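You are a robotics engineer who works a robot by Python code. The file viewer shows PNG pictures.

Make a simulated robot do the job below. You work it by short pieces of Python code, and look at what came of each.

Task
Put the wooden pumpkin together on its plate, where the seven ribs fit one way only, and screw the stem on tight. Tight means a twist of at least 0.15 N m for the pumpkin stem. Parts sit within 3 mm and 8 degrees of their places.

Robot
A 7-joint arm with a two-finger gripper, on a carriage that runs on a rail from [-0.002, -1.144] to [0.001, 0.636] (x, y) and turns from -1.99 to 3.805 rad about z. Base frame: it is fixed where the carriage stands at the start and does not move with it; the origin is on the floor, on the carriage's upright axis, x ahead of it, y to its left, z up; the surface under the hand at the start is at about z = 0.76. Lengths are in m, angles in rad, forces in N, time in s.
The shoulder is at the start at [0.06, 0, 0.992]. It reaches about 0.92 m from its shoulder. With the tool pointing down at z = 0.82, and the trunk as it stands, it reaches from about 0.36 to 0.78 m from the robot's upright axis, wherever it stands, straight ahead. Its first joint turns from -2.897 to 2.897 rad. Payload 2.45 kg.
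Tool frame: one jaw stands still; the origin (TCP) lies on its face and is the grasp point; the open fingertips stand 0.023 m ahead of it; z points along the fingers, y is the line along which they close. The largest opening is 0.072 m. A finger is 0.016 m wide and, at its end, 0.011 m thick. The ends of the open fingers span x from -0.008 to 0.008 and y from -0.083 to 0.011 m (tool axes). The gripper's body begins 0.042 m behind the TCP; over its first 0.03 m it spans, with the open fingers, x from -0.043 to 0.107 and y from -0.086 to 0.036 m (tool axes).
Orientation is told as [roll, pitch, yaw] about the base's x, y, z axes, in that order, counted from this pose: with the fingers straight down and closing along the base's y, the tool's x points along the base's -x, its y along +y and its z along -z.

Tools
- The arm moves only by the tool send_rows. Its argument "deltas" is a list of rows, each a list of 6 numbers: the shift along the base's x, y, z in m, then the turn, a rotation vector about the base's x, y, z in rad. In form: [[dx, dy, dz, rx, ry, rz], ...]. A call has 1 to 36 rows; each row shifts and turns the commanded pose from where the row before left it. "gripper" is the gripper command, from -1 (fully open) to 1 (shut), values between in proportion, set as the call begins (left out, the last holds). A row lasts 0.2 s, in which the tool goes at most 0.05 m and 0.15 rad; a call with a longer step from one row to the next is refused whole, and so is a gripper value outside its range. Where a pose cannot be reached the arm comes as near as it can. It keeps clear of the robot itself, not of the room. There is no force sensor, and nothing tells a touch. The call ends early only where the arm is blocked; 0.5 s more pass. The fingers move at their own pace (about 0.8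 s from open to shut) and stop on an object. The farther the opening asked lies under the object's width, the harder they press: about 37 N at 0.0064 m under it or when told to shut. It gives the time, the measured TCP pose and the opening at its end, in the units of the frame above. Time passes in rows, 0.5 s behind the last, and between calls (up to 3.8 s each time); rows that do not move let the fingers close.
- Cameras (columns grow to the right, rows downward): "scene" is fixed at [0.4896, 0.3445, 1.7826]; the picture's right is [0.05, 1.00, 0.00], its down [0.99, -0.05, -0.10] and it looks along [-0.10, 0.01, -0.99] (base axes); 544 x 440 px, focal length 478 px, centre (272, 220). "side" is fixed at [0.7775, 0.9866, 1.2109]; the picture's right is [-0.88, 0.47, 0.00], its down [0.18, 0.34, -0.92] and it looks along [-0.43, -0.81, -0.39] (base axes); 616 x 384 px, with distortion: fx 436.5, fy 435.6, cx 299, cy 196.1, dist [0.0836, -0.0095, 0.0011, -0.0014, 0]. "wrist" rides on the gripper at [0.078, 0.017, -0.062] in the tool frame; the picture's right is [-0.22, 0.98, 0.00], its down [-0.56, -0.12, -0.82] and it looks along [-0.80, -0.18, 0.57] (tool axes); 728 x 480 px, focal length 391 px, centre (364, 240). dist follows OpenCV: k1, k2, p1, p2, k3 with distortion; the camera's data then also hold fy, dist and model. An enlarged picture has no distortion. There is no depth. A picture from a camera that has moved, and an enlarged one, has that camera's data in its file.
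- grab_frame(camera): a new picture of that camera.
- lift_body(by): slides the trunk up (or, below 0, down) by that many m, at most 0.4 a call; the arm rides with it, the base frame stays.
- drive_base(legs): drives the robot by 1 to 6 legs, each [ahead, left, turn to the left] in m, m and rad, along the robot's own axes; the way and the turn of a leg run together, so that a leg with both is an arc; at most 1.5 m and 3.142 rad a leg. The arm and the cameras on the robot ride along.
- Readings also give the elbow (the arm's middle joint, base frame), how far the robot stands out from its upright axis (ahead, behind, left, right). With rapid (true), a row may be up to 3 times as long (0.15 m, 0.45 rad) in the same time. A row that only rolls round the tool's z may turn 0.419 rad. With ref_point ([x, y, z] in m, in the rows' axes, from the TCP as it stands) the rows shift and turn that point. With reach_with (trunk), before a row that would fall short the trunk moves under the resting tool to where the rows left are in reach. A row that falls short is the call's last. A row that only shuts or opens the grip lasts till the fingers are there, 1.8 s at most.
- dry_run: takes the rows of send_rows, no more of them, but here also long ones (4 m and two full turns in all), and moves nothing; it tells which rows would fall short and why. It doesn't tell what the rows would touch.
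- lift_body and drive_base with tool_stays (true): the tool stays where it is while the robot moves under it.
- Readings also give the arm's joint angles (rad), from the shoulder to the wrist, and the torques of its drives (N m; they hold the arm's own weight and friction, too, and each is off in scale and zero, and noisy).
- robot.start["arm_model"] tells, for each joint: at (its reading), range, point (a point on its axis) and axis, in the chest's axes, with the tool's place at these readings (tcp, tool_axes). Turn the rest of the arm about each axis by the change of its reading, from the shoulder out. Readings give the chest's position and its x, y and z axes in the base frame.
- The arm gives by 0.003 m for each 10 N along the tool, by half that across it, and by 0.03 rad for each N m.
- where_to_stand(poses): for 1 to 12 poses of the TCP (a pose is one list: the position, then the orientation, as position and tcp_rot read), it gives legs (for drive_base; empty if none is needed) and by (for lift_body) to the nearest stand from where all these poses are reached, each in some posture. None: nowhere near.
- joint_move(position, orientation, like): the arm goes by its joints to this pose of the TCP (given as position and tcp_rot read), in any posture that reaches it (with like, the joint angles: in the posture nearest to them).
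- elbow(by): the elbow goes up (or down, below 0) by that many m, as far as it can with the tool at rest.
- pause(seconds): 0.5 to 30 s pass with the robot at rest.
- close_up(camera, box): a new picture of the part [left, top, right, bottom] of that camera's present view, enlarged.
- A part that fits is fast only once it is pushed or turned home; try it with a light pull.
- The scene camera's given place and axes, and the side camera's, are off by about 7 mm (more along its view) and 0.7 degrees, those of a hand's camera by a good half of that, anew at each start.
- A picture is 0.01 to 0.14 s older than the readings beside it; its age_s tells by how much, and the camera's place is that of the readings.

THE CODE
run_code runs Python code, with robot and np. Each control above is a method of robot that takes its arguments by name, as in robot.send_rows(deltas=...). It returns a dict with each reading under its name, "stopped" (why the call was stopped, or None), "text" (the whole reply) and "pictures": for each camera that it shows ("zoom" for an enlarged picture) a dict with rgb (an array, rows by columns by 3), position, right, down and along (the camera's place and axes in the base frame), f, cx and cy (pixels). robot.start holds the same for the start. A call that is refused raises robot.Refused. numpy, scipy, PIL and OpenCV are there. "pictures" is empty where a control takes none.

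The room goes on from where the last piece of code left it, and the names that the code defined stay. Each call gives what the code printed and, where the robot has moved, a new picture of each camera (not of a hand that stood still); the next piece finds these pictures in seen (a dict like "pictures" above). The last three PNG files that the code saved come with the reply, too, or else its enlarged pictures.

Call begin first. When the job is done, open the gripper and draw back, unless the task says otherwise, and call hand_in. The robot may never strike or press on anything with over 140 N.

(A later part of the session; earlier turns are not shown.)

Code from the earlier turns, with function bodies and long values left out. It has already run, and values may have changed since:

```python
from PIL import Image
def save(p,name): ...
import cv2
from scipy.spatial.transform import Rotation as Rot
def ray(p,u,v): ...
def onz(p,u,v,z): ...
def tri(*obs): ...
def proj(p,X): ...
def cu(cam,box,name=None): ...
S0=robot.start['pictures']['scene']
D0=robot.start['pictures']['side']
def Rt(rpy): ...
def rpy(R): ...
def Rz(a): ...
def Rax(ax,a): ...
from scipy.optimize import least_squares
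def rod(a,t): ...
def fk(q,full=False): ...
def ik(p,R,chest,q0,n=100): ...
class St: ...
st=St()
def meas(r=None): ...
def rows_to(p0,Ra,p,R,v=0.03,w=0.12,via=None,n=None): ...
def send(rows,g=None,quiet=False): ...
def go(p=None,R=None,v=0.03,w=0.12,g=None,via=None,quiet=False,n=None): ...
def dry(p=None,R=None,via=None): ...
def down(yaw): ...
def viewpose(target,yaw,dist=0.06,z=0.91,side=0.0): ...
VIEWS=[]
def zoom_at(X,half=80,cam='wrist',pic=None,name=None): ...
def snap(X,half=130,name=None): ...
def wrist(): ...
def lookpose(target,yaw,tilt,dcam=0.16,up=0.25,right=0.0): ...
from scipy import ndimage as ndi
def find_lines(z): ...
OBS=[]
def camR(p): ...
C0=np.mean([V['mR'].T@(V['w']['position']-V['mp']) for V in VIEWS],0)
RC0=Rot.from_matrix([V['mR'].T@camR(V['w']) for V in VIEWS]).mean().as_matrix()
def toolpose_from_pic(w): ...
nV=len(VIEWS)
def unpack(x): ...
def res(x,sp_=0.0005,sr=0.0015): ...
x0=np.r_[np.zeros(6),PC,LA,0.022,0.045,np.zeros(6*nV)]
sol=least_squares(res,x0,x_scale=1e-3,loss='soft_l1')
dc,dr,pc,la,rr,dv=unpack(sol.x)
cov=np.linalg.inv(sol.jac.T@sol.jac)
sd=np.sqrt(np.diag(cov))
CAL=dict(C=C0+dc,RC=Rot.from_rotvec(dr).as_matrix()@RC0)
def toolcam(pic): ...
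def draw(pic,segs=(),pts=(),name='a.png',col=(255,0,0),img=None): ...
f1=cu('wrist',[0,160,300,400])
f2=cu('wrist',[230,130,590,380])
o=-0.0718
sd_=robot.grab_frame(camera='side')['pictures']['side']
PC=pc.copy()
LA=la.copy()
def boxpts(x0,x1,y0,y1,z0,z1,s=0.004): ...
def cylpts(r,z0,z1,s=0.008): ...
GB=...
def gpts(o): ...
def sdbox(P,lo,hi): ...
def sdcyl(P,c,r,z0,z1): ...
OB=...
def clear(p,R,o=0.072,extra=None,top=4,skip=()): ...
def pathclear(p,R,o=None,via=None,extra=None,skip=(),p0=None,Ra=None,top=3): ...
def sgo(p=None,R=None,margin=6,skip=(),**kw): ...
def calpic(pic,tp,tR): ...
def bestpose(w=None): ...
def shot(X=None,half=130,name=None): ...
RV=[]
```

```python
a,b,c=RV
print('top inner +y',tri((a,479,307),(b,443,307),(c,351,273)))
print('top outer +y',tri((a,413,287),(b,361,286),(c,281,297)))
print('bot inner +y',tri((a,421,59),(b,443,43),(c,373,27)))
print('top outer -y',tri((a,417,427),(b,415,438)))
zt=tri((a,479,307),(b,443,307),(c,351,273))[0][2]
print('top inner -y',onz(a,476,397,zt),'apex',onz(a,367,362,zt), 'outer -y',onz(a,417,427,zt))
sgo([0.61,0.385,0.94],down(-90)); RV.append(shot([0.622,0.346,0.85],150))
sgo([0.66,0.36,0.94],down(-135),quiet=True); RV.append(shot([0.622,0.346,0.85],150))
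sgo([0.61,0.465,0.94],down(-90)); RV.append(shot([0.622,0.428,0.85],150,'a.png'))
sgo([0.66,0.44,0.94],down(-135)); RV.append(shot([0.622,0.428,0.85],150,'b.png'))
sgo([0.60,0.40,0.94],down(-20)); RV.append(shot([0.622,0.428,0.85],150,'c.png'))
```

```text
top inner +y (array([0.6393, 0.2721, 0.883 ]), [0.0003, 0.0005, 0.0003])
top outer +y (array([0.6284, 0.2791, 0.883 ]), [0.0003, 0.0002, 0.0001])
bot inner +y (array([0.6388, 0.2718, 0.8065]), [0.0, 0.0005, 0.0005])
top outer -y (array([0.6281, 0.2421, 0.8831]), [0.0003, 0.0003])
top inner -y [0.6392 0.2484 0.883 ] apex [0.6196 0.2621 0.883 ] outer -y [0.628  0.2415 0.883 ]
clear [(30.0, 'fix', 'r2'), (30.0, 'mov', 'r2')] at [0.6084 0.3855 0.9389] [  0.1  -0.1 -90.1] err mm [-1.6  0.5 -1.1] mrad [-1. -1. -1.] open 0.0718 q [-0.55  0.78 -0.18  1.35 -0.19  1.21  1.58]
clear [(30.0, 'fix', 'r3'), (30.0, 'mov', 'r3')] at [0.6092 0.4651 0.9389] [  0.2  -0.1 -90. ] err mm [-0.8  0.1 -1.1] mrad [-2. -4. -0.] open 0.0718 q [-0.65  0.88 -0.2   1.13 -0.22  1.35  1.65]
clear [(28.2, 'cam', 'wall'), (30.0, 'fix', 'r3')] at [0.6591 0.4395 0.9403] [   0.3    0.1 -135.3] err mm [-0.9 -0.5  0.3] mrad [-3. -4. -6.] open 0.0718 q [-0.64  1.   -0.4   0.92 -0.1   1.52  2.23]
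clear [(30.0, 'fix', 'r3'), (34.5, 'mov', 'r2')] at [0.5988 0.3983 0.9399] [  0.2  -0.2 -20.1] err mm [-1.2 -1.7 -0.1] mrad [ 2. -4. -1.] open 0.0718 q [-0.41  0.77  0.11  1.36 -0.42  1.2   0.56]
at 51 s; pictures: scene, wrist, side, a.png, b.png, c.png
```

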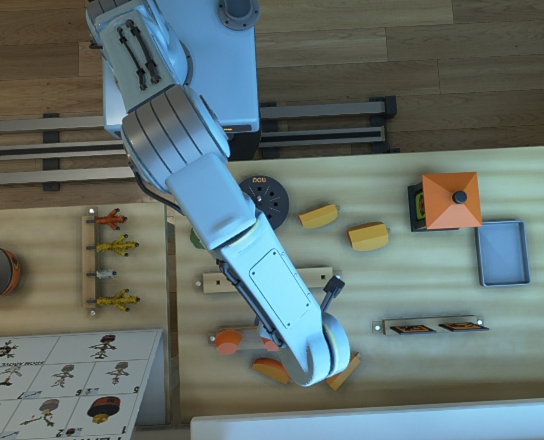

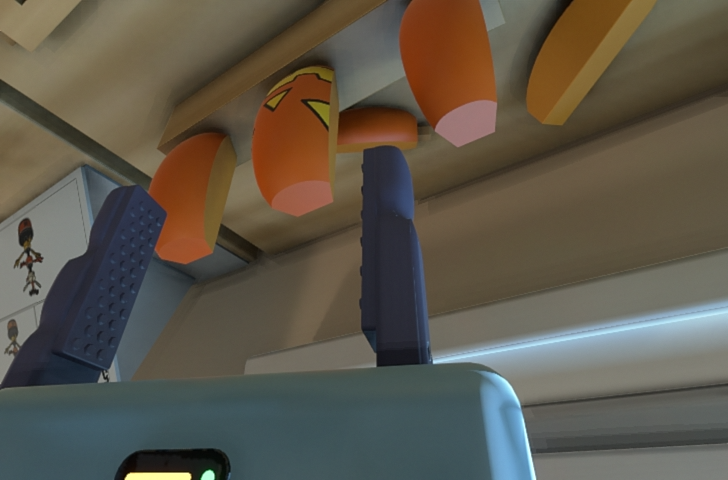

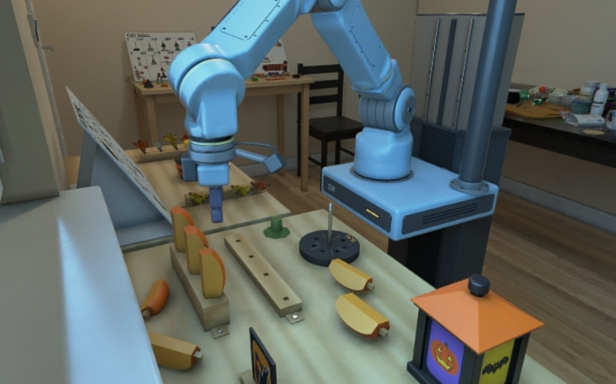

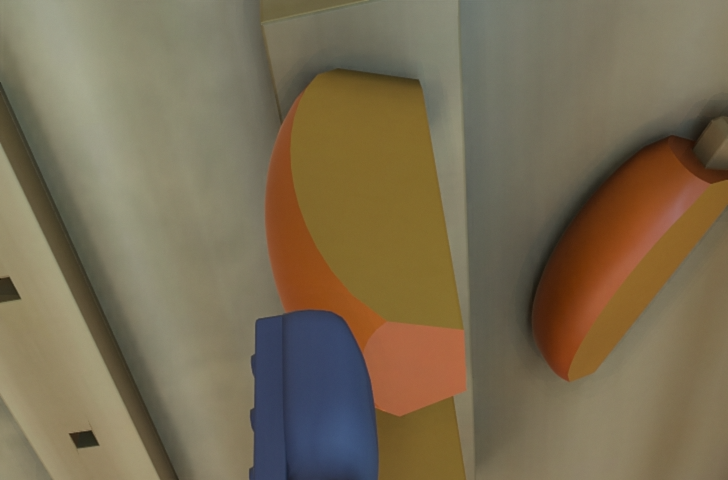

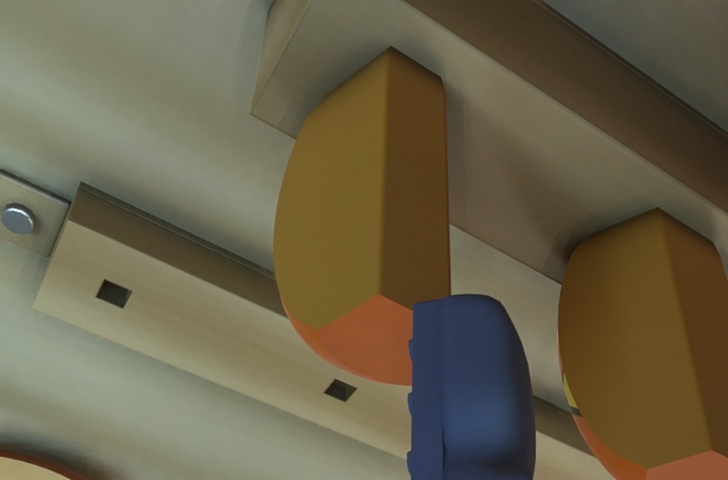

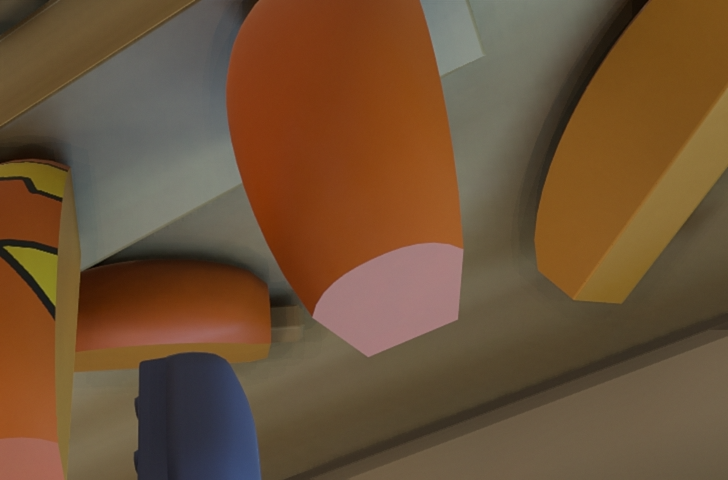

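```python
from scipy.interpolate import CubicSpline
SH=dict(rin=0.020,g=0.0005,H=0.076,k=0.085,R=np.array([0.0396,0.047,0.0515,0.053,0.0515,0.047,0.0396]),pu=0.033,pw=0.0037,pl=0.010)
HK=np.linspace(0,1,7)
def ribP(S,th,F):
    f,h,s=F[:,0],F[:,1],F[:,2]; a=np.radians(th)/2
    wi=S['rin']*np.tan(a)-S['g']/np.cos(a)
    I=np.c_[np.full(len(f),S['rin']),wi*f,h*S['H']]
    r=CubicSpline(HK,S['R'])(h)*(1-S['k']*f*f); ph=f*(a-S['g']/r)
    O=np.c_[r*np.cos(ph),r*np.sin(ph),h*S['H']]
    P=I*(1-s[:,None])+O*s[:,None]
    m=F[:,3]==1
    if m.any(): P[m]=np.c_[S['pu']+S['pw']*F[m,0],S['pw']*F[m,1],-S['pl']*F[m,2]]
    return P
def outerN(S,th,f,h):
    F=np.c_[f,h,np.ones(len(f)),np.zeros(len(f))]; P=ribP(S,th,F)
    n=np.cross(ribP(S,th,F+[1e-3,0,0,0])-P,ribP(S,th,F+[0,1e-3,0,0])-P); return P,n/np.linalg.norm(n,axis=1)[:,None]
def hits_body(S,th,P,c):
    t=np.linspace(0.001,0.06,30); d=c-P; d/=np.linalg.norm(d,axis=1)[:,None]
    Q=P[:,None,:]+t[None,:,None]*d[:,None,:]; a=np.radians(th)/2
    h=Q[...,2]/S['H']; ph=np.arctan2(Q[...,1],Q[...,0]); r=np.hypot(Q[...,0],Q[...,1])
    ins=(h>0)&(h<1)&(Q[...,0]>S['rin'])&(np.abs(ph)<a)&(r<CubicSpline(HK,S['R'])(np.clip(h,0,1))*(1-S['k']*(ph/a)**2))
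    return ins.any(1)
def samples(S,th,c,peg=False,bottom=True):
    # c: camera in rib frame -> (F, dF) of visible edge samples
    a=np.radians(th)/2; Fs=[];Ds=[]
    def vis(n,P): v=c-P; return (np.sum(np.atleast_2d(n)*v,1)/np.linalg.norm(v,axis=1))>0.02
    def add(F,d,n1,n2):
        F=np.array(F,float); P=ribP(S,th,F)
        if isinstance(n2,str): n2=outerN(S,th,F[:,0],F[:,1])[1]
        m=vis(n1,P)|vis(n2,P)
        if F[0,3]==1: m&=~hits_body(S,th,P,c)
        Fs.append(F[m]);Ds.append(np.tile(d,(m.sum(),1)))
    L=lambda n,a_=0.06,b=0.94:np.linspace(a_,b,n)
    nI=np.array([-1.,0,0])
    for sg in(-1,1):
        nS=np.array([-np.sin(a),sg*np.cos(a),0])
        add([[sg,h,0,0] for h in L(22,0.03,0.97)],[0,1,0,0],nS,nI); add([[sg,h,1,0] for h in L(22,0.03,0.97)],[0,1,0,0],nS,'o')
        for h in((0,1) if bottom else(1,)): add([[sg,h,s,0] for s in L(7,0.15,0.85)],[0,0,1,0],nS,np.array([0,0,2.*h-1]))
    for h in((0,1) if bottom else(1,)):
        nT=np.array([0,0,2.*h-1]); add([[f,h,0,0] for f in L(8,-0.8,0.8)],[1,0,0,0],nT,nI); add([[f,h,1,0] for f in L(10,-0.88,0.88)],[1,0,0,0],nT,'o')
    ff,hh=np.meshgrid(np.linspace(-0.97,0.97,41),np.linspace(0.03,0.97,24)); P,n=outerN(S,th,ff.ravel(),hh.ravel())
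    v=c-P; d=(np.sum(n*v,1)/np.linalg.norm(v,axis=1)).reshape(ff.shape); gy,gx=np.gradient(d,hh[:,0],ff[0])
    for i,j in zip(*np.nonzero(d[:,:-1]*d[:,1:]<0)):
        t=d[i,j]/(d[i,j]-d[i,j+1]); D=np.array([gy[i,j],-gx[i,j],0,0]); Fs.append(np.array([[ff[i,j]+t*(ff[i,j+1]-ff[i,j]),hh[i,j],1,0]]));Ds.append((D/np.linalg.norm(D))[None])
    if peg:
        for su in(-1,1):
            for sv in(-1,1): add([[su,sv,s,1] for s in L(4,0.15,0.65)],[0,0,1,0],np.array([su,0,0.]),np.array([0,sv,0.]))
    return np.vstack(Fs),np.vstack(Ds)
def prep(pic):
    if 'lab' not in pic:
        im=np.asarray(pic['rgb']).astype(np.uint8); pic['lab']=cv2.GaussianBlur(cv2.cvtColor(im,cv2.COLOR_RGB2LAB).astype(np.float32),(0,0),0.9)
        f=im.astype(float); pic['mask']=ndi.binary_dilation((f[...,2]>1.12*f[...,1])&(f[...,2]>f[...,0]*0.95)&(f[...,2]>20),iterations=4)
    return pic
def match(pic,uv,nrm,rng):
    prep(pic); s=np.arange(-rng,rng+0.01,0.5); tg=np.c_[-nrm[:,1],nrm[:,0]]; prof=0
    for k in(-2,0,2):
        Q=uv[:,None,:]+s[None,:,None]*nrm[:,None,:]+k*tg[:,None,:]-0.5
        prof=prof+cv2.remap(pic['lab'],Q[...,0].astype(np.float32),Q[...,1].astype(np.float32),cv2.INTER_LINEAR,borderMode=cv2.BORDER_REPLICATE)/3
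    g=np.linalg.norm(np.gradient(prof,axis=1)*[1,1.5,1.5],axis=2)*2; gw=np.minimum(g,4+0.3*g)*np.exp(-0.5*(s/rng/0.8)**2)
    j=gw[:,1:-1].argmax(1)+1; i=np.arange(len(j)); a,b,c=g[i,j-1],g[i,j],g[i,j+1]
    off=s[j]+0.5*np.clip(0.5*(a-c)/np.minimum(a-2*b+c,-1e-6),-1,1); m=uv+off[:,None]*nrm
    H,W=pic['mask'].shape; ok=(b>0.8)&(m[:,0]>3)&(m[:,0]<W-3)&(m[:,1]>3)&(m[:,1]<H-3)&(uv[:,0]>3)&(uv[:,0]<W-3)&(uv[:,1]>3)&(uv[:,1]<H-3)
    for w in(m,uv): ok&=~pic['mask'][np.clip(w[:,1].astype(int),0,H-1),np.clip(w[:,0].astype(int),0,W-1)]
    return m,ok
def corr(pic,S,th,T,Rr,rng,peg=False,bottom=True):
    F,D=samples(S,th,Rr.T@(pic['position']-T),peg,bottom)
    uv=proj(pic,ribP(S,th,F)@Rr.T+T); t=proj(pic,ribP(S,th,F+1e-3*D)@Rr.T+T)-uv; t/=np.linalg.norm(t,axis=1)[:,None]+1e-12
    n=np.c_[-t[:,1],t[:,0]]; m,ok=match(pic,uv,n,rng); return F[ok],m[ok],n[ok]
def overlay(pic,S,th,T,Rr,name=None,peg=True,img=None):
    im=np.ascontiguousarray(np.asarray(pic['rgb']).astype(np.uint8)).copy() if img is None else img
    F,D=samples(S,th,Rr.T@(pic['position']-T),peg)
    for u,v in proj(pic,ribP(S,th,F)@Rr.T+T)-0.5:
        if abs(u)<5000 and abs(v)<5000: cv2.circle(im,(int(u*16),int(v*16)),20,(0,255,255),-1,cv2.LINE_AA,4)
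    if name: Image.fromarray(im).save(name)
    return im
def montage(ims,name,cols=2,scale=1.0):
    h=max(i.shape[0] for i in ims);w=max(i.shape[1] for i in ims);rows=-(-len(ims)//cols)
    M=np.zeros((rows*h,cols*w,3),np.uint8)
    for k,i in enumerate(ims): M[k//cols*h:k//cols*h+i.shape[0],k%cols*w:k%cols*w+i.shape[1]]=i
    if scale!=1: M=cv2.resize(M,None,fx=scale,fy=scale,interpolation=cv2.INTER_AREA)
    Image.fromarray(M).save(name)
items=[(0,0),(1,0),(2,0),(3,1),(4,1),(5,2),(6,2),(7,2)]
def unp(x):
    S=dict(SH); S['g']=x[0];S['H']=x[1];S['k']=x[2];S['R']=x[3:10]; rb=x[10:31].reshape(3,7); dv=x[31:].reshape(-1,3); return S,rb,dv
x=np.r_[SH['g'],SH['H'],SH['k'],SH['R'],np.array([[0.659,0.2603,0.8068,0,0,0,64],[0.659,0.345,0.8068,0,0,0,58],[0.659,0.4255,0.8068,0,0,0,44]]).ravel(),np.zeros(3*len(items))]
for rng in(22,14,8,5,3):
    S,rb,dv=unp(x); C=[corr(RV[k],S,rb[j,6],rb[j,:3]+dv[i],Rot.from_rotvec(rb[j,3:6]).as_matrix()@Rz(180),rng) for i,(k,j) in enumerate(items)]
    def f(x):
        S,rb,dv=unp(x); o=[]
        for i,(k,j) in enumerate(items):
            F,m,n=C[i]; o.append(np.sum((proj(RV[k],ribP(S,rb[j,6],F)@(Rot.from_rotvec(rb[j,3:6]).as_matrix()@Rz(180)).T+rb[j,:3]+dv[i])-m)*n,1))
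        return np.r_[np.concatenate(o),dv.ravel()/0.0003,(S['g']-0.0005)/0.002]
    so=least_squares(f,x,loss='cauchy',f_scale=max(1,rng/4),x_scale='jac',max_nfev=15); x=so.x; print(rng,np.median(np.abs(so.fun)))
S,rb,dv=unp(x); print(S);print(rb);print(dv*1e3)
montage([overlay(RV[k],S,rb[j,6],rb[j,:3]+dv[i],Rot.from_rotvec(rb[j,3:6]).as_matrix()@Rz(180),peg=False) for i,(k,j) in enumerate(items)],'a.png',3,0.7)
```

```text
22 0.8060737259040698
14 0.6839208002258583
8 0.6009233631573494
5 0.5133384561281518
3 0.47207212718627195
{'rin': 0.02, 'g': np.float64(0.0008071019357295335), 'H': np.float64(0.0764359874993714), 'k': np.float64(0.08753368652890332), 'R': array([0.0453, 0.0537, 0.0559, 0.0561, 0.0541, 0.05  , 0.0396]), 'pu': 0.033, 'pw': 0.0037, 'pl': 0.01}
[[ 0.6596  0.2607  0.808  -0.0101  0.0022 -0.0112 63.4321]
 [ 0.659   0.3446  0.807  -0.0058  0.0002 -0.0045 59.1045]
 [ 0.6585  0.4248  0.802   0.0072 -0.0127  0.0388 44.4165]]
[[-0.7164  0.0052 -0.0177]
 [-0.0395  0.3921 -0.1303]
 [ 0.381  -0.3065  0.5403]
 [ 0.0398 -0.1452 -0.2783]
 [-0.0398  0.6208  0.2783]
 [ 0.0158 -1.4726  1.2605]
 [-3.4311 -0.0143 -0.0416]
 [ 8.7281  1.1553 -3.3264]]
at 51 s; pictures: a.png
```

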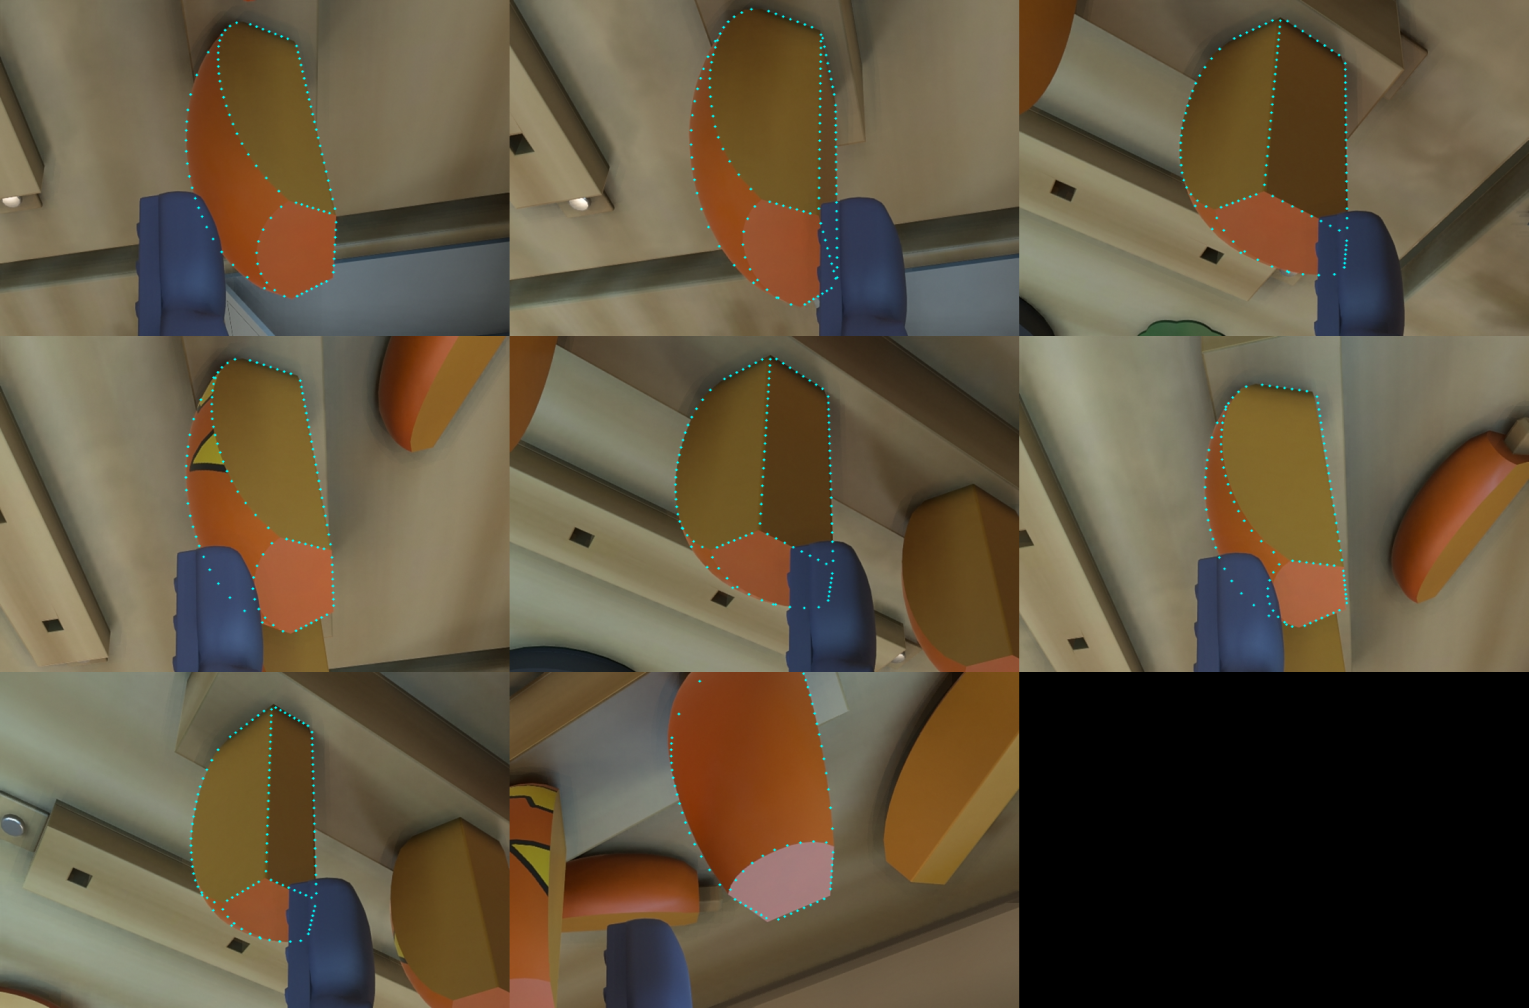

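```python
def rob(r,c): return np.sign(r)*c*np.sqrt(np.log1p((r/c)**2))
x[10:31]=np.array([[0.659,0.2603,0.8075,0,0,0,64],[0.659,0.3446,0.8075,0,0,0,58],[0.659,0.4255,0.8075,0,0,0,44]]).ravel(); x[31:]=0
for rng in(30,22,14,8,5,3,3):
    S,rb,dv=unp(x); C=[corr(RV[k],S,rb[j,6],rb[j,:3]+dv[i],Rot.from_rotvec(rb[j,3:6]).as_matrix()@Rz(180),rng) for i,(k,j) in enumerate(items)]
    def f(x):
        S,rb,dv=unp(x); o=[]
        for i,(k,j) in enumerate(items):
            F,m,n=C[i]; o.append(np.sum((proj(RV[k],ribP(S,rb[j,6],F)@(Rot.from_rotvec(rb[j,3:6]).as_matrix()@Rz(180)).T+rb[j,:3]+dv[i])-m)*n,1))
        return np.r_[rob(np.concatenate(o),max(1,rng/4))/max(1.5,rng/4),dv.ravel()/0.0005,(S['g']-0.0005)/0.002,rb[:,3:5].ravel()/0.003,(rb[:,2]-rb[:,2].mean())/0.0001]
    so=least_squares(f,x,x_scale='jac',max_nfev=15); x=so.x; print(rng,np.median(np.abs(so.fun)))
S,rb,dv=unp(x); print(S);print(rb);print(dv*1e3)
montage([overlay(RV[k],S,rb[j,6],rb[j,:3]+dv[i],Rot.from_rotvec(rb[j,3:6]).as_matrix()@Rz(180),peg=False) for i,(k,j) in enumerate(items)][4:],'a.png',2,1)
```

```text
30 0.1427436107167339
22 0.1761786377431833
14 0.2305241873122155
8 0.31727159598088517
5 0.3229659224556576
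3 0.2784265657834226
3 0.28444483430978273
{'rin': 0.02, 'g': np.float64(0.0008304976411040405), 'H': np.float64(0.07576999629342317), 'k': np.float64(0.08800758076756324), 'R': array([0.0456, 0.0538, 0.0559, 0.0562, 0.0542, 0.0501, 0.0398]), 'pu': 0.033, 'pw': 0.0037, 'pl': 0.01}
[[ 0.6595  0.2609  0.808  -0.004   0.0008 -0.0094 63.7168]
 [ 0.6591  0.3451  0.8079 -0.0017 -0.0007 -0.0055 59.1252]
 [ 0.6589  0.4258  0.8079 -0.0001  0.002   0.0028 40.7178]]
[[-0.4693 -0.0069  0.3661]
 [ 0.1011  0.3283  0.1413]
 [ 0.3676 -0.3221  0.7069]
 [-0.0121 -0.3025 -0.4514]
 [ 0.0114  0.3023 -0.0521]
 [-0.019   0.2052  0.0245]
 [-0.304  -0.0555 -0.9193]
 [ 0.3223 -0.1504  0.1836]]
at 51 s; pictures: a.png
```

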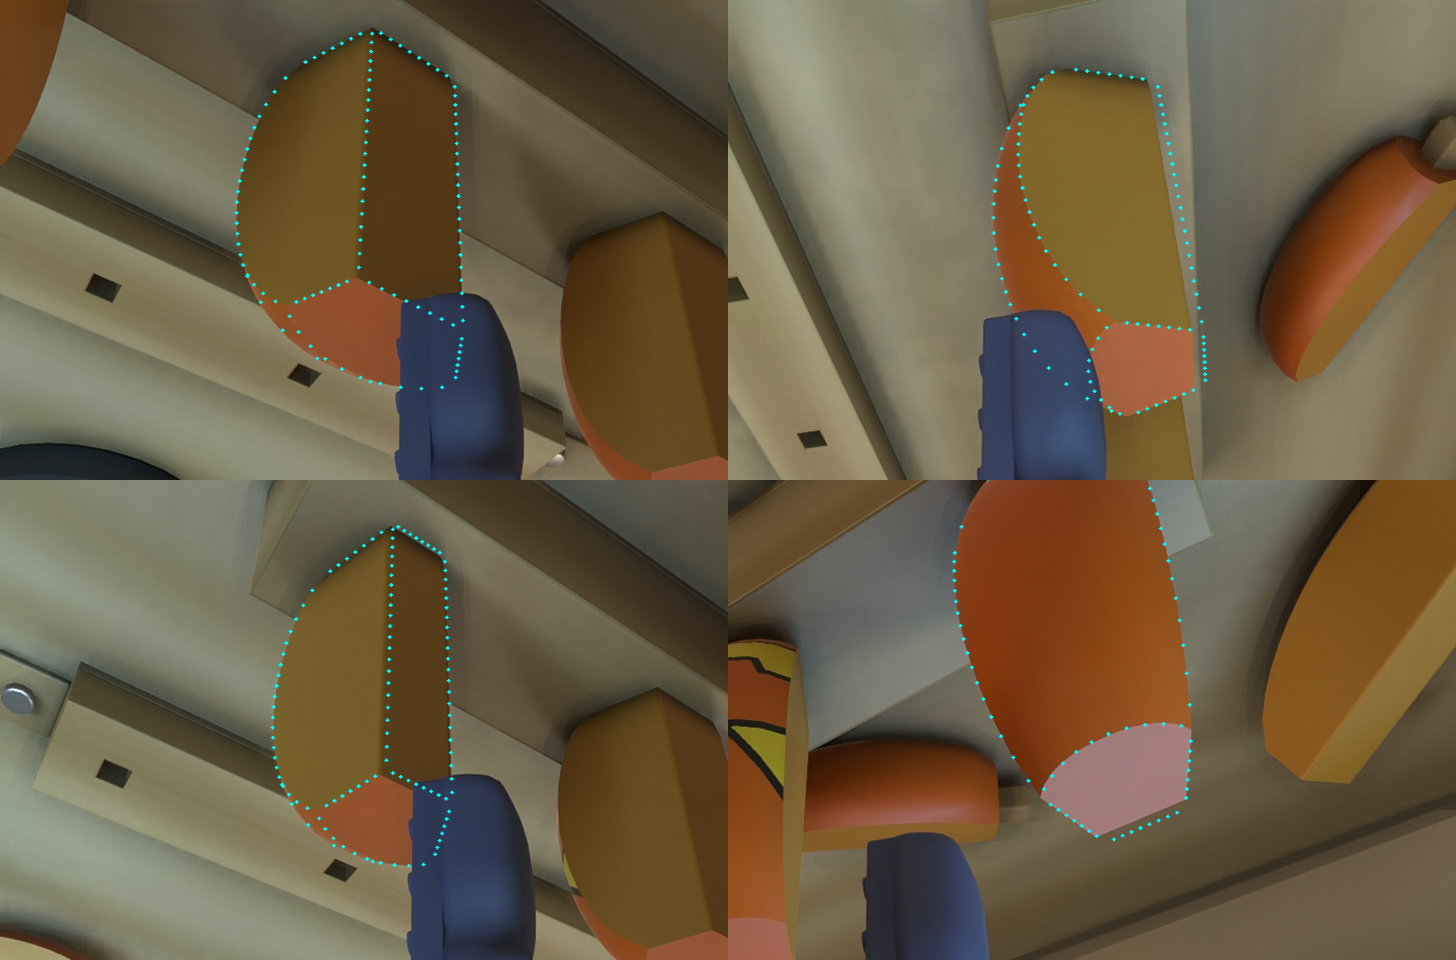

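```python
def rin(S,th): return S['r0']*np.cos(np.radians(th)/2-S['g']/S['r0'])
def ribP(S,th,F):
    f,h,s=F[:,0],F[:,1],F[:,2]; a=np.radians(th)/2; ai=a-S['g']/S['r0']
    I=np.c_[np.full(len(f),S['r0']*np.cos(ai)),S['r0']*np.sin(ai)*f,h*S['H']]
    r=CubicSpline(HK,S['R'])(h)*(1-S['k']*f*f); ph=f*(a-S['g']/r)
    O=np.c_[r*np.cos(ph),r*np.sin(ph),h*S['H']]
    P=I*(1-s[:,None])+O*s[:,None]
    m=F[:,3]==1
    if m.any(): P[m]=np.c_[S['pu']+S['pw']*F[m,0],S['pw']*F[m,1],-S['pl']*F[m,2]]
    return P
SH['r0']=0.0235
def unp(x):
    S=dict(SH); S['g']=x[0];S['H']=x[1];S['k']=x[2];S['R']=x[3:10]; rb=x[10:31].reshape(3,7); S['r0']=x[31]; dv=x[32:].reshape(-1,3); return S,rb,dv
x=np.r_[x[:31],0.0235,np.zeros(3*len(items))]
def shapefit(x,fixth=None,rngs=(14,8,5,3,3)):
  for rng in rngs:
    S,rb,dv=unp(x); C=[corr(RV[k],S,rb[j,6],rb[j,:3]+dv[i],Rot.from_rotvec(rb[j,3:6]).as_matrix()@Rz(180),rng) for i,(k,j) in enumerate(items)]
    def f(x):
        S,rb,dv=unp(x); o=[]
        for i,(k,j) in enumerate(items):
            F,m,n=C[i]; o.append(np.sum((proj(RV[k],ribP(S,rb[j,6],F)@(Rot.from_rotvec(rb[j,3:6]).as_matrix()@Rz(180)).T+rb[j,:3]+dv[i])-m)*n,1))
        return np.r_[rob(np.concatenate(o),max(1,rng/4))/max(1.5,rng/4),dv.ravel()/0.0005,(S['g']-0.0005)/0.002,rb[:,3:5].ravel()/0.003,(rb[:,2]-rb[:,2].mean())/0.0001,(rb[:,6]-fixth)/0.01 if fixth is not None else []]
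    so=least_squares(f,x,x_scale='jac',max_nfev=15); x=so.x
  S,rb,dv=unp(x); print('cost',so.cost,len(so.fun));print(S);print(rb); return x
x=shapefit(x); x44=shapefit(x,np.array([63.8,57.9,44.1])); x40=shapefit(x,np.array([63.8,57.9,40.0]))
S,rb,dv=unp(x40)
montage([overlay(RV[k],S,rb[j,6],rb[j,:3]+dv[i],Rot.from_rotvec(rb[j,3:6]).as_matrix()@Rz(180),peg=False) for i,(k,j) in enumerate(items)][4:],'a.png',2,1)
```

```text
cost 50.926470303356055 791
{'rin': 0.02, 'g': np.float64(-0.0002763782643051004), 'H': np.float64(0.07605659598264522), 'k': np.float64(0.08583407377753649), 'R': array([0.0428, 0.0513, 0.0534, 0.0537, 0.0518, 0.0477, 0.0373]), 'pu': 0.033, 'pw': 0.0037, 'pl': 0.01, 'r0': np.float64(0.020620198247432896)}
[[ 0.6566  0.2605  0.8075 -0.0032  0.0009 -0.0039 65.42  ]
 [ 0.6568  0.3452  0.8075 -0.0031  0.0005 -0.0067 59.0329]
 [ 0.6568  0.4253  0.8075 -0.0019 -0.0003 -0.0086 39.8704]]
cost 68.82410277979069 795
{'rin': 0.02, 'g': np.float64(0.003658899367089778), 'H': np.float64(0.07591507546652607), 'k': np.float64(0.08939295834615718), 'R': array([0.0512, 0.0595, 0.0616, 0.0619, 0.06  , 0.0558, 0.0454]), 'pu': 0.033, 'pw': 0.0037, 'pl': 0.01, 'r0': np.float64(0.02803616441333653)}
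[[ 0.6648  0.2602  0.8077 -0.0033  0.0002 -0.0126 63.7995]
 [ 0.6653  0.3454  0.8078 -0.0037  0.001  -0.0116 57.9011]
 [ 0.6651  0.4264  0.8077 -0.0018 -0.0016  0.0266 44.0992]]
cost 53.2563278928524 794
{'rin': 0.02, 'g': np.float64(0.0003771845699414324), 'H': np.float64(0.07609446313423632), 'k': np.float64(0.08618912039467985), 'R': array([0.0448, 0.0532, 0.0553, 0.0556, 0.0537, 0.0495, 0.0392]), 'pu': 0.033, 'pw': 0.0037, 'pl': 0.01, 'r0': np.float64(0.02231969357593392)}
[[ 0.6585  0.2603  0.8075 -0.0037  0.001  -0.0117 63.8003]
 [ 0.6586  0.345   0.8075 -0.0035  0.001  -0.0143 57.9   ]
 [ 0.6587  0.4253  0.8075 -0.0019 -0.0004 -0.0071 40.    ]]
at 51 s; pictures: a.png
```

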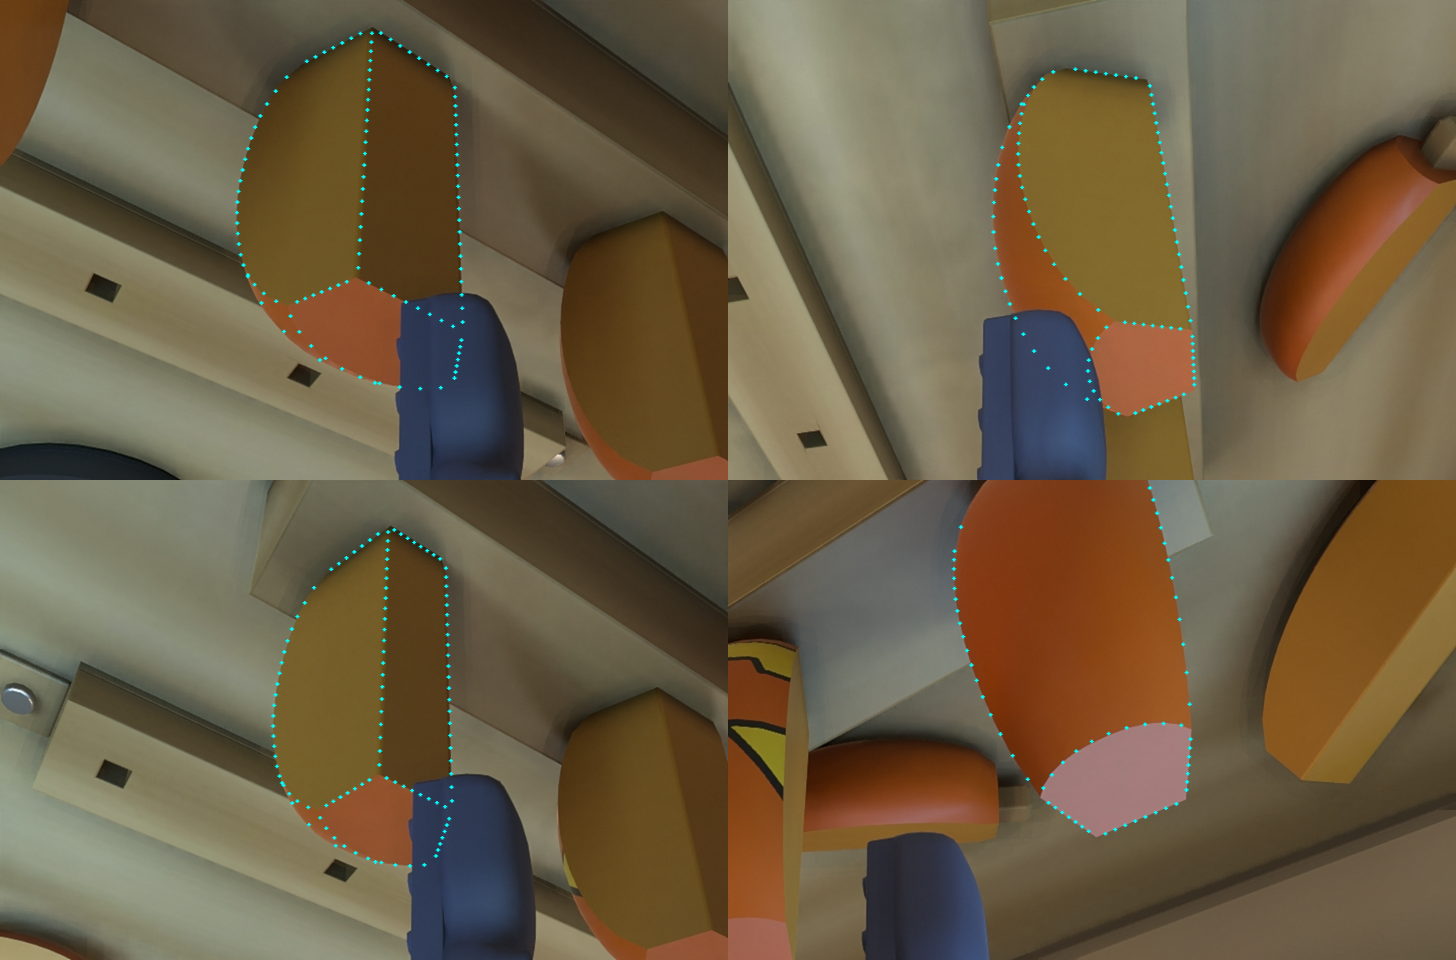

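```python
S,rb,dv=unp(x40); SH=dict(S); RB=rb.copy()
tc=toolcam(f2)
def onx(p,u,v,x):
    o,d=ray(p,u,v); return o+d*(x-o[0])/d[0]
for u,v in [(340,32),(352,45),(362,70),(369,105),(371,150),(370,175),(382,215),(388,260),(394,330),(400,400),(406,440)]: print((onx(tc,u,v,0.0)*1e3).round(1),(onx(tc,u,v,0.005)*1e3).round(1))
print('pad',[(onx(tc,u,v,0.008)*1e3).round(1) for u,v in [(275,38),(273,200),(272,380)]],[(onx(tc,u,v,0.005)*1e3).round(1) for u,v in [(271,72),(269,163),(267,333)]])
# calibrated plate views
dc,dr,pc,la,rr,dvv=unpack(sol.x); PV=[]
for k,V in enumerate(VIEWS):
    tp,tR=toolpose_from_pic(V['w']); tp=0.5*(tp+V['cp'])+dvv[k,:3]; tR=Rot.from_rotvec(dvv[k,3:]).as_matrix()@tR
    z=calpic(V['z'],tp,tR); z['full']=calpic(V['w'],tp,tR); PV.append(z)
def rectify(pic,c,half,px=0.0002):
    g=np.arange(-half,half,px)+px/2; X,Y=np.meshgrid(g,g,indexing='ij'); uv=proj(pic,np.c_[c[0]+X.ravel(),c[1]+Y.ravel(),np.full(X.size,c[2])])-0.5
    return cv2.remap(np.asarray(pic['rgb']).astype(np.uint8),uv[:,0].reshape(X.shape).astype(np.float32),uv[:,1].reshape(X.shape).astype(np.float32),cv2.INTER_LINEAR)
HA=np.array([(LA[i]+(LA[(i+1)%7]+(2*np.pi if i==6 else 0)))/2 for i in range(7)]); TH=np.degrees(np.diff(np.r_[LA,LA[0]+2*np.pi]))
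print(np.degrees(HA),TH)
def sqfit(pic,c,ang,hw=0.004,rngs=(10,5,3)):
    x=np.array([c[0],c[1],ang,hw]); ts=np.linspace(-0.7,0.7,6)
    E=np.array([[s,t] for s in(-1,1) for t in ts]+[[t,s] for s in(-1,1) for t in ts]); Dd=np.array([[0,1.]]*12+[[1.,0]]*12)
    def P(x,E): return np.c_[x[:2]+x[3]*E@np.array([[np.cos(x[2]),np.sin(x[2])],[-np.sin(x[2]),np.cos(x[2])]]),np.full(len(E),c[2])]
    prep(pic); keep=pic['mask']; pic['mask']=np.zeros_like(keep)
    for rng in rngs:
        uv=proj(pic,P(x,E)); t=proj(pic,P(x,E+0.01*Dd))-uv; t/=np.linalg.norm(t,axis=1)[:,None]; n=np.c_[-t[:,1],t[:,0]]; m,ok=match(pic,uv,n,rng)
        if ok.sum()<16: pic['mask']=keep; return None
        so=least_squares(lambda x:rob(np.sum((proj(pic,P(x,E))-m)*n,1)[ok],max(0.7,rng/4)),x,x_scale=[1e-3,1e-3,0.1,1e-3]); x=so.x
    pic['mask']=keep
    return x,np.sqrt(np.mean(so.fun**2))
for j in range(7):
    o=[]
    for z in PV:
        r_=sqfit(z,PC+0.0328*np.array([np.cos(HA[j]),np.sin(HA[j]),0]),HA[j])
        if r_ and r_[1]<0.4:
            d=r_[0][:2]-PC[:2]; o.append([np.hypot(*d)*1e3,np.degrees((np.arctan2(d[1],d[0])-HA[j]+np.pi)%(2*np.pi)-np.pi),np.degrees(r_[0][2]-HA[j]),r_[0][3]*2e3])
    print(j,len(o),np.median(o,0),np.std(o,0))
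z=PV[10]; print('rod dia',np.linalg.norm(onz(z,323,240,0.782)-onz(z,361,240,0.782)))
z=PV[11]; c_=onz(z,269,371,0.867); print('rod top',c_,tri((z,269,371)) if 0 else '',[onz(z,269,371,h)[:2]-PC[:2] for h in(0.864,0.866,0.868,0.870)])
```

```text
[ 0.  10.  29.6] [ 5.  10.5 24.1]
[ 0.  11.8 26.3] [ 5.  12.2 20.9]
[ 0.  13.  20.5] [ 5.  13.3 15.5]
[ 0.  13.6 13.3] [ 5.  13.9  8.7]
[ 0.  13.4  4.8] [ 5.  13.6  0.7]
[ 0.  12.9  0.5] [ 5.  13.2 -3.3]
[ 0.  14.1 -6.3] [ 5.  14.3 -9.7]
[  0.   14.3 -13.2] [  5.   14.5 -16.2]
[ -0.   14.3 -22.9] [  5.   14.5 -25.3]
[  0.   14.2 -31.5] [  5.   14.5 -33.4]
[  0.   14.5 -36.1] [  5.   14.7 -37.6]
pad [array([ 8. ,  1.2, 21.6]), array([ 8. ,  1.2, -7.7]), array([  8. ,   1.3, -31.3])] [array([ 5. , -0. , 17.9]), array([ 5. , -0.1,  0.8]), array([  5. ,  -0. , -24.3])]
[-127.9519  -67.8401  -14.6249   34.2762   86.1193  128.1666  179.1799] [47.8571 72.3666 34.0637 63.7386 39.9474 44.1473 57.8792]
0 8 [32.7469  0.0817  0.194   8.4267] [0.024  0.035  0.0574 0.0104]
1 11 [32.7495  0.0185 -0.0245  8.4133] [0.0191 0.0213 0.1369 0.0276]
2 11 [32.7577 -0.1695 -0.2179  8.418 ] [0.0171 0.0244 0.0757 0.0381]
3 11 [32.7641 -0.0734 -0.1034  8.4252] [0.0251 0.0393 0.063  0.0379]
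4 9 [32.7911  0.0826  0.0991  8.4209] [0.0299 0.0329 0.0468 0.0376]
5 9 [32.815  -0.0154  0.0163  8.4138] [0.0238 0.0265 0.0906 0.0259]
6 9 [32.7715 -0.094  -0.0087  8.4236] [0.027  0.0497 0.0779 0.0213]
rod dia 0.007389984177320819
rod top [0.3512 0.3317 0.867 ]  [array([-0.0004, -0.0008]), array([ 0.0001, -0.0002]), array([0.0006, 0.0004]), array([0.0011, 0.0009])]
at 51 s; pictures: none, as the robot has not moved
```

```python
HR=0.03277
A0=np.array([0.380,0.456,0.778]);B0=np.array([0.428,0.557,0.778]);C0_=np.array([0.695,0.339,0.775]);D0_=np.array([0.70,0.486,0.775])
LV=dict(A=[],B=[],C=[],D=[])
sgo([0.66,0.43,0.93],down(0)); LV['D'].append(shot(D0_,130))
sgo([0.66,0.38,0.935],down(0)); LV['C'].append(shot(C0_,130))
sgo([0.68,0.39,0.935],down(-90)); LV['C'].append(shot(C0_,130,'c.png'))
sgo([0.64,0.50,0.935],down(-70)); LV['D'].append(shot(D0_,130))
sgo([0.48,0.50,0.93],down(-90),quiet=True)
sgo([0.40,0.50,0.86],down(-90)); LV['A'].append(shot(A0,130,'a.png'))
sgo([0.45,0.56,0.87],down(-110)); LV['B'].append(shot(B0,130,'b.png'))
```

```text
clear [(21.5, 'mov', 'r2'), (22.1, 'fix', 'r3')] at [0.659  0.4277 0.9317] [-0.1  0.  -0.3] err mm [-1.  -2.3  1.7] mrad [-2.  0. -5.] open 0.0718 q [-0.4   0.97  0.16  0.96 -0.56  1.44  0.13]
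clear [(25.1, 'fix', 'r3'), (25.1, 'mov', 'r2')] at [0.6604 0.38   0.9355] [ 0.  -0.1 -0.4] err mm [0.4 0.  0.5] mrad [-0. -2. -7.] open 0.0718 q [-0.32  0.9   0.17  1.1  -0.53  1.36  0.11]
clear [(25.0, 'mov', 'r2'), (26.9, 'mov', 'r3')] at [0.6785 0.3874 0.9353] [ -0.1  -0.2 -89.8] err mm [-1.5 -2.6  0.3] mrad [-3.  2.  3.] open 0.0718 q [-0.47  0.97 -0.16  0.95 -0.28  1.46  1.48]
clear [(25.0, 'mov', 'r3'), (30.2, 'mov', 'r2')] at [0.6385 0.4988 0.9349] [  0.    0.2 -70. ] err mm [-1.5 -1.2 -0.1] mrad [ 3.  1. -0.] open 0.0718 q [-0.61  1.03 -0.1   0.82 -0.35  1.54  1.3 ]
clear [(28.0, 'cam', 'lantern'), (55.0, 'arm', 'lantern')] at [0.3986 0.4982 0.8592] [  0.2   0.1 -90. ] err mm [-1.4 -1.8 -0.8] mrad [ 1. -3. -0.] open 0.0718 q [-0.94  0.69 -0.15  1.84 -0.02  0.72  2.08]
clear [(6.2, 'cam', 'lantern'), (22.1, 'body', 'lantern')] at [0.4493 0.5581 0.8698] [  -0.2   -0.2 -110. ] err mm [-0.7 -1.9 -0.2] mrad [-2.  4.  1.] open 0.0718 q [-1.    0.82 -0.26  1.51 -0.    0.99  2.3 ]
at 62 s; pictures: scene, wrist, side, c.png, a.png, b.png
```

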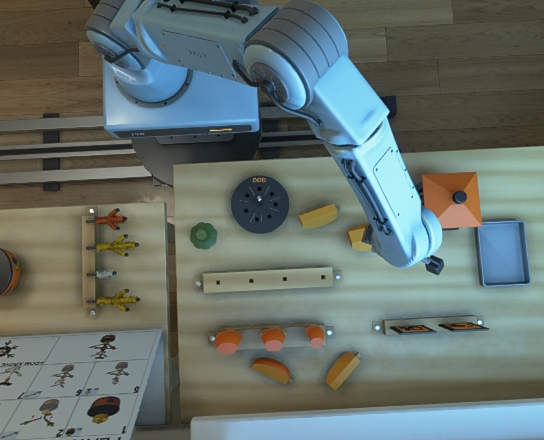

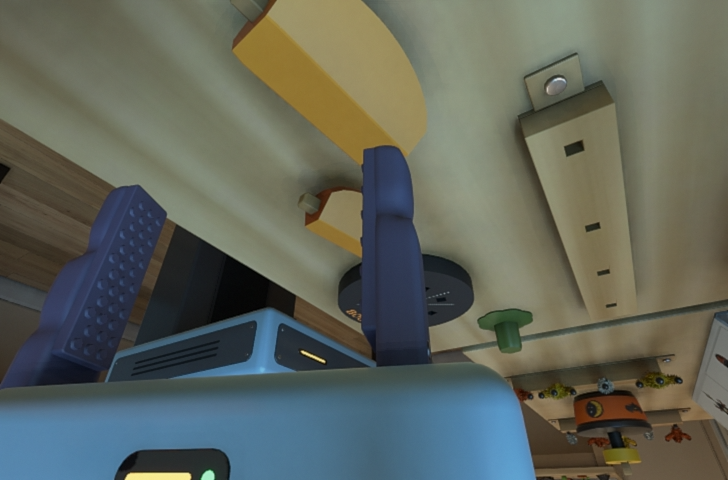

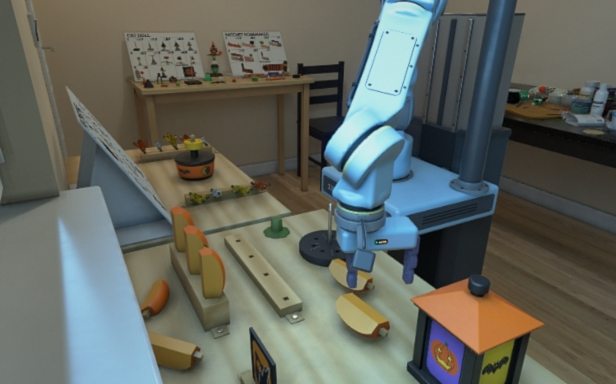

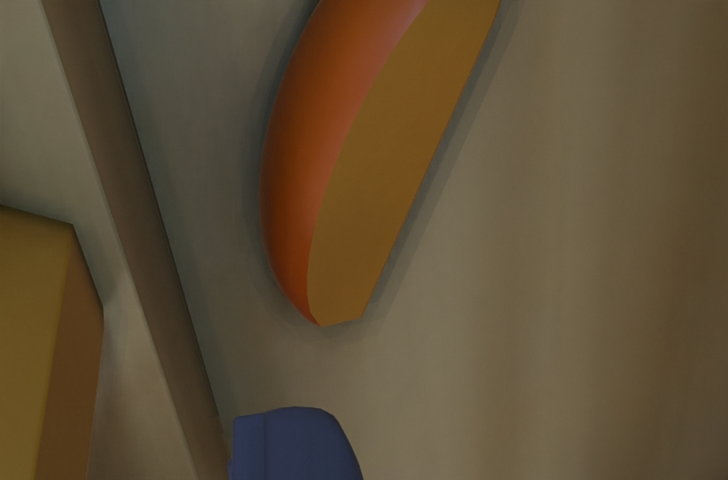

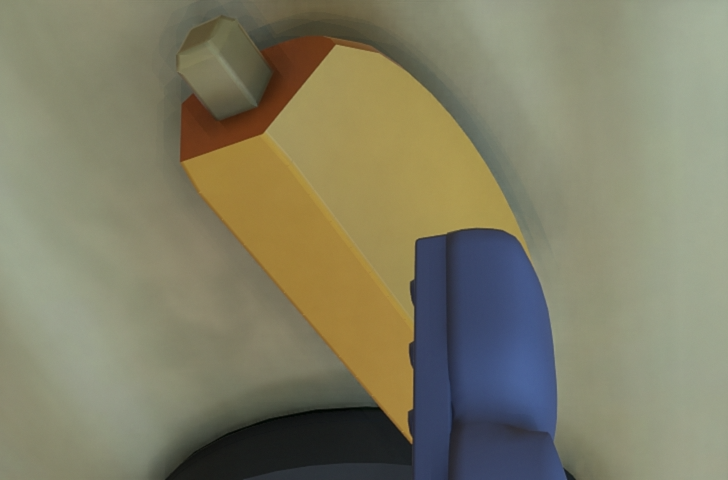

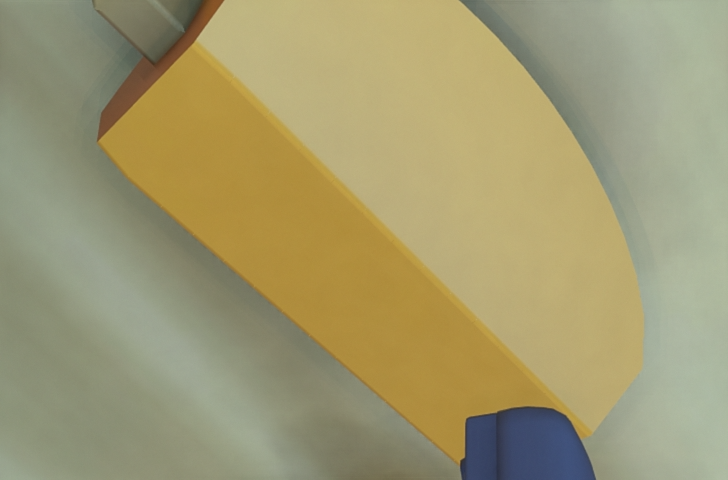

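```python
sgo([0.47,0.56,0.89],down(-110),quiet=True)
sgo([0.49,0.59,0.88],down(-135)); LV['B'].append(shot(B0,130,'a.png'))
sgo([0.44,0.50,0.88],down(-135)); LV['A'].append(shot(A0,130))
sgo([0.36,0.49,0.88],down(-50)); LV['A'].append(shot(A0,130,'b.png'))
sgo([0.39,0.54,0.88],down(0)); LV['B'].append(shot(B0,130,'c.png'))
sgo([0.39,0.50,0.88],down(50)); LV['B'].append(shot(B0,130))
```

```text
Traceback (most recent call last):
  File "code24", line 2, in <module>
    sgo([0.49,0.59,0.88],down(-135)); LV['B'].append(shot(B0,130,'a.png'))
    ~~~^^^^^^^^^^^^^^^^^^^^^^^^^^^^^
  File "code17", line 41, in sgo
    if c[0][0]<margin: raise RuntimeError('too close '+str(c))
                       ^^^^^^^^^^^^^^^^^^^^^^^^^^^^^^^^^^^^^^^
RuntimeError: too close [(-10.7, 'mov', 'lantern'), (-9.9, 'body', 'lantern'), (35.8, 'wr', 'lantern')]
at 63 s; pictures: scene, wrist, side
```

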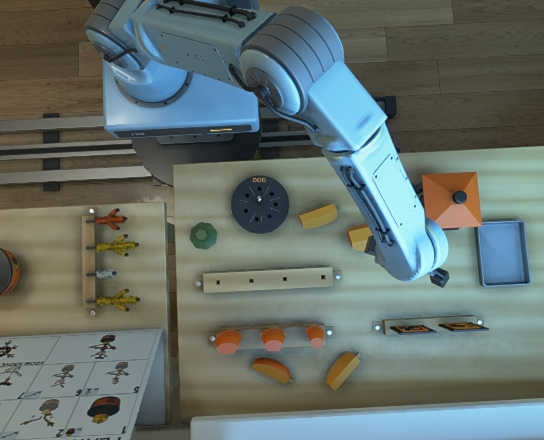

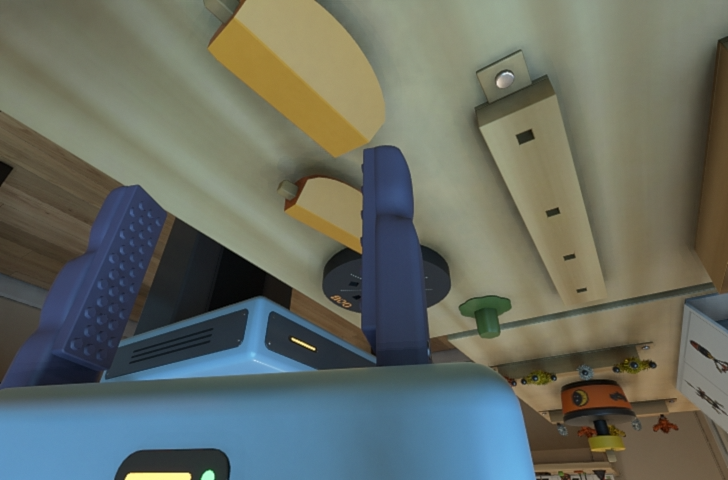

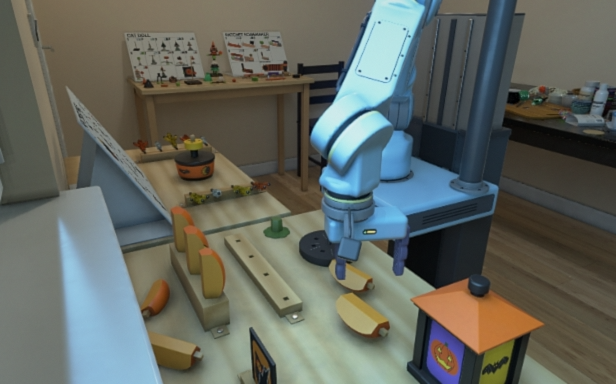

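```python
print(tri((S0,426,229),(D0,410,298)),tri((S0,423,175),(D0,466,279)),tri((S0,478,172),(D0,544,324)),tri((S0,481,227),(D0,490,352)),tri((S0,460,198),(D0,479,280)))
LV['B'].append(shot(B0,130))
sgo([0.44,0.50,0.88],down(-135)); LV['A'].append(shot(A0,130,'a.png'))
sgo([0.36,0.49,0.88],down(-50)); LV['A'].append(shot(A0,130,'b.png'))
sgo([0.39,0.54,0.88],down(0)); LV['B'].append(shot(B0,130,'c.png'))
sgo([0.39,0.50,0.88],down(50)); LV['B'].append(shot(B0,130))
```

```text
(array([0.4291, 0.6401, 0.8733]), [0.0035, 0.0035]) (array([0.3267, 0.6408, 0.8723]), [0.0068, 0.0068]) (array([0.3243, 0.7482, 0.8739]), [0.0044, 0.0044]) (array([0.4255, 0.7497, 0.8739]), [0.0031, 0.0031]) (array([0.3774, 0.6933, 0.9164]), [0.0024, 0.0024])
clear [(26.3, 'body', 'lantern'), (41.5, 'mov', 'lantern')] at [0.4395 0.4994 0.8795] [   0.     0.  -135.4] err mm [-0.5 -0.6 -0.5] mrad [-0. -0. -8.] open 0.0718 q [-1.03  0.73 -0.37  1.72  0.13  0.89  2.61]
clear [(29.2, 'cam', 'lantern'), (59.1, 'arm', 'lantern')] at [0.3588 0.4872 0.8799] [  0.2   0.  -50. ] err mm [-1.2 -2.8 -0.1] mrad [ 2. -2.  1.] open 0.0718 q [-0.87  0.59  0.01  1.96 -0.19  0.69  1.59]
clear [(38.7, 'cam', 'lantern'), (55.0, 'wr', 'lantern')] at [0.3876 0.5376 0.8801] [-0.3  0.2  0. ] err mm [-2.4 -2.4  0.1] mrad [-5.  4.  0.] open 0.0718 q [-0.73  0.7   0.24  1.74 -0.46  0.86  0.87]
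clear [(58.4, 'wr', 'lantern'), (60.8, 'body', 'lantern')] at [0.3874 0.4983 0.8803] [-0.1  0.  49.8] err mm [-2.6 -1.7  0.3] mrad [-1. -2. -3.] open 0.0718 q [-0.52  0.68  0.47  1.86 -0.67  0.82  0.16]
at 72 s; pictures: scene, wrist, side, a.png, b.png, c.png
```

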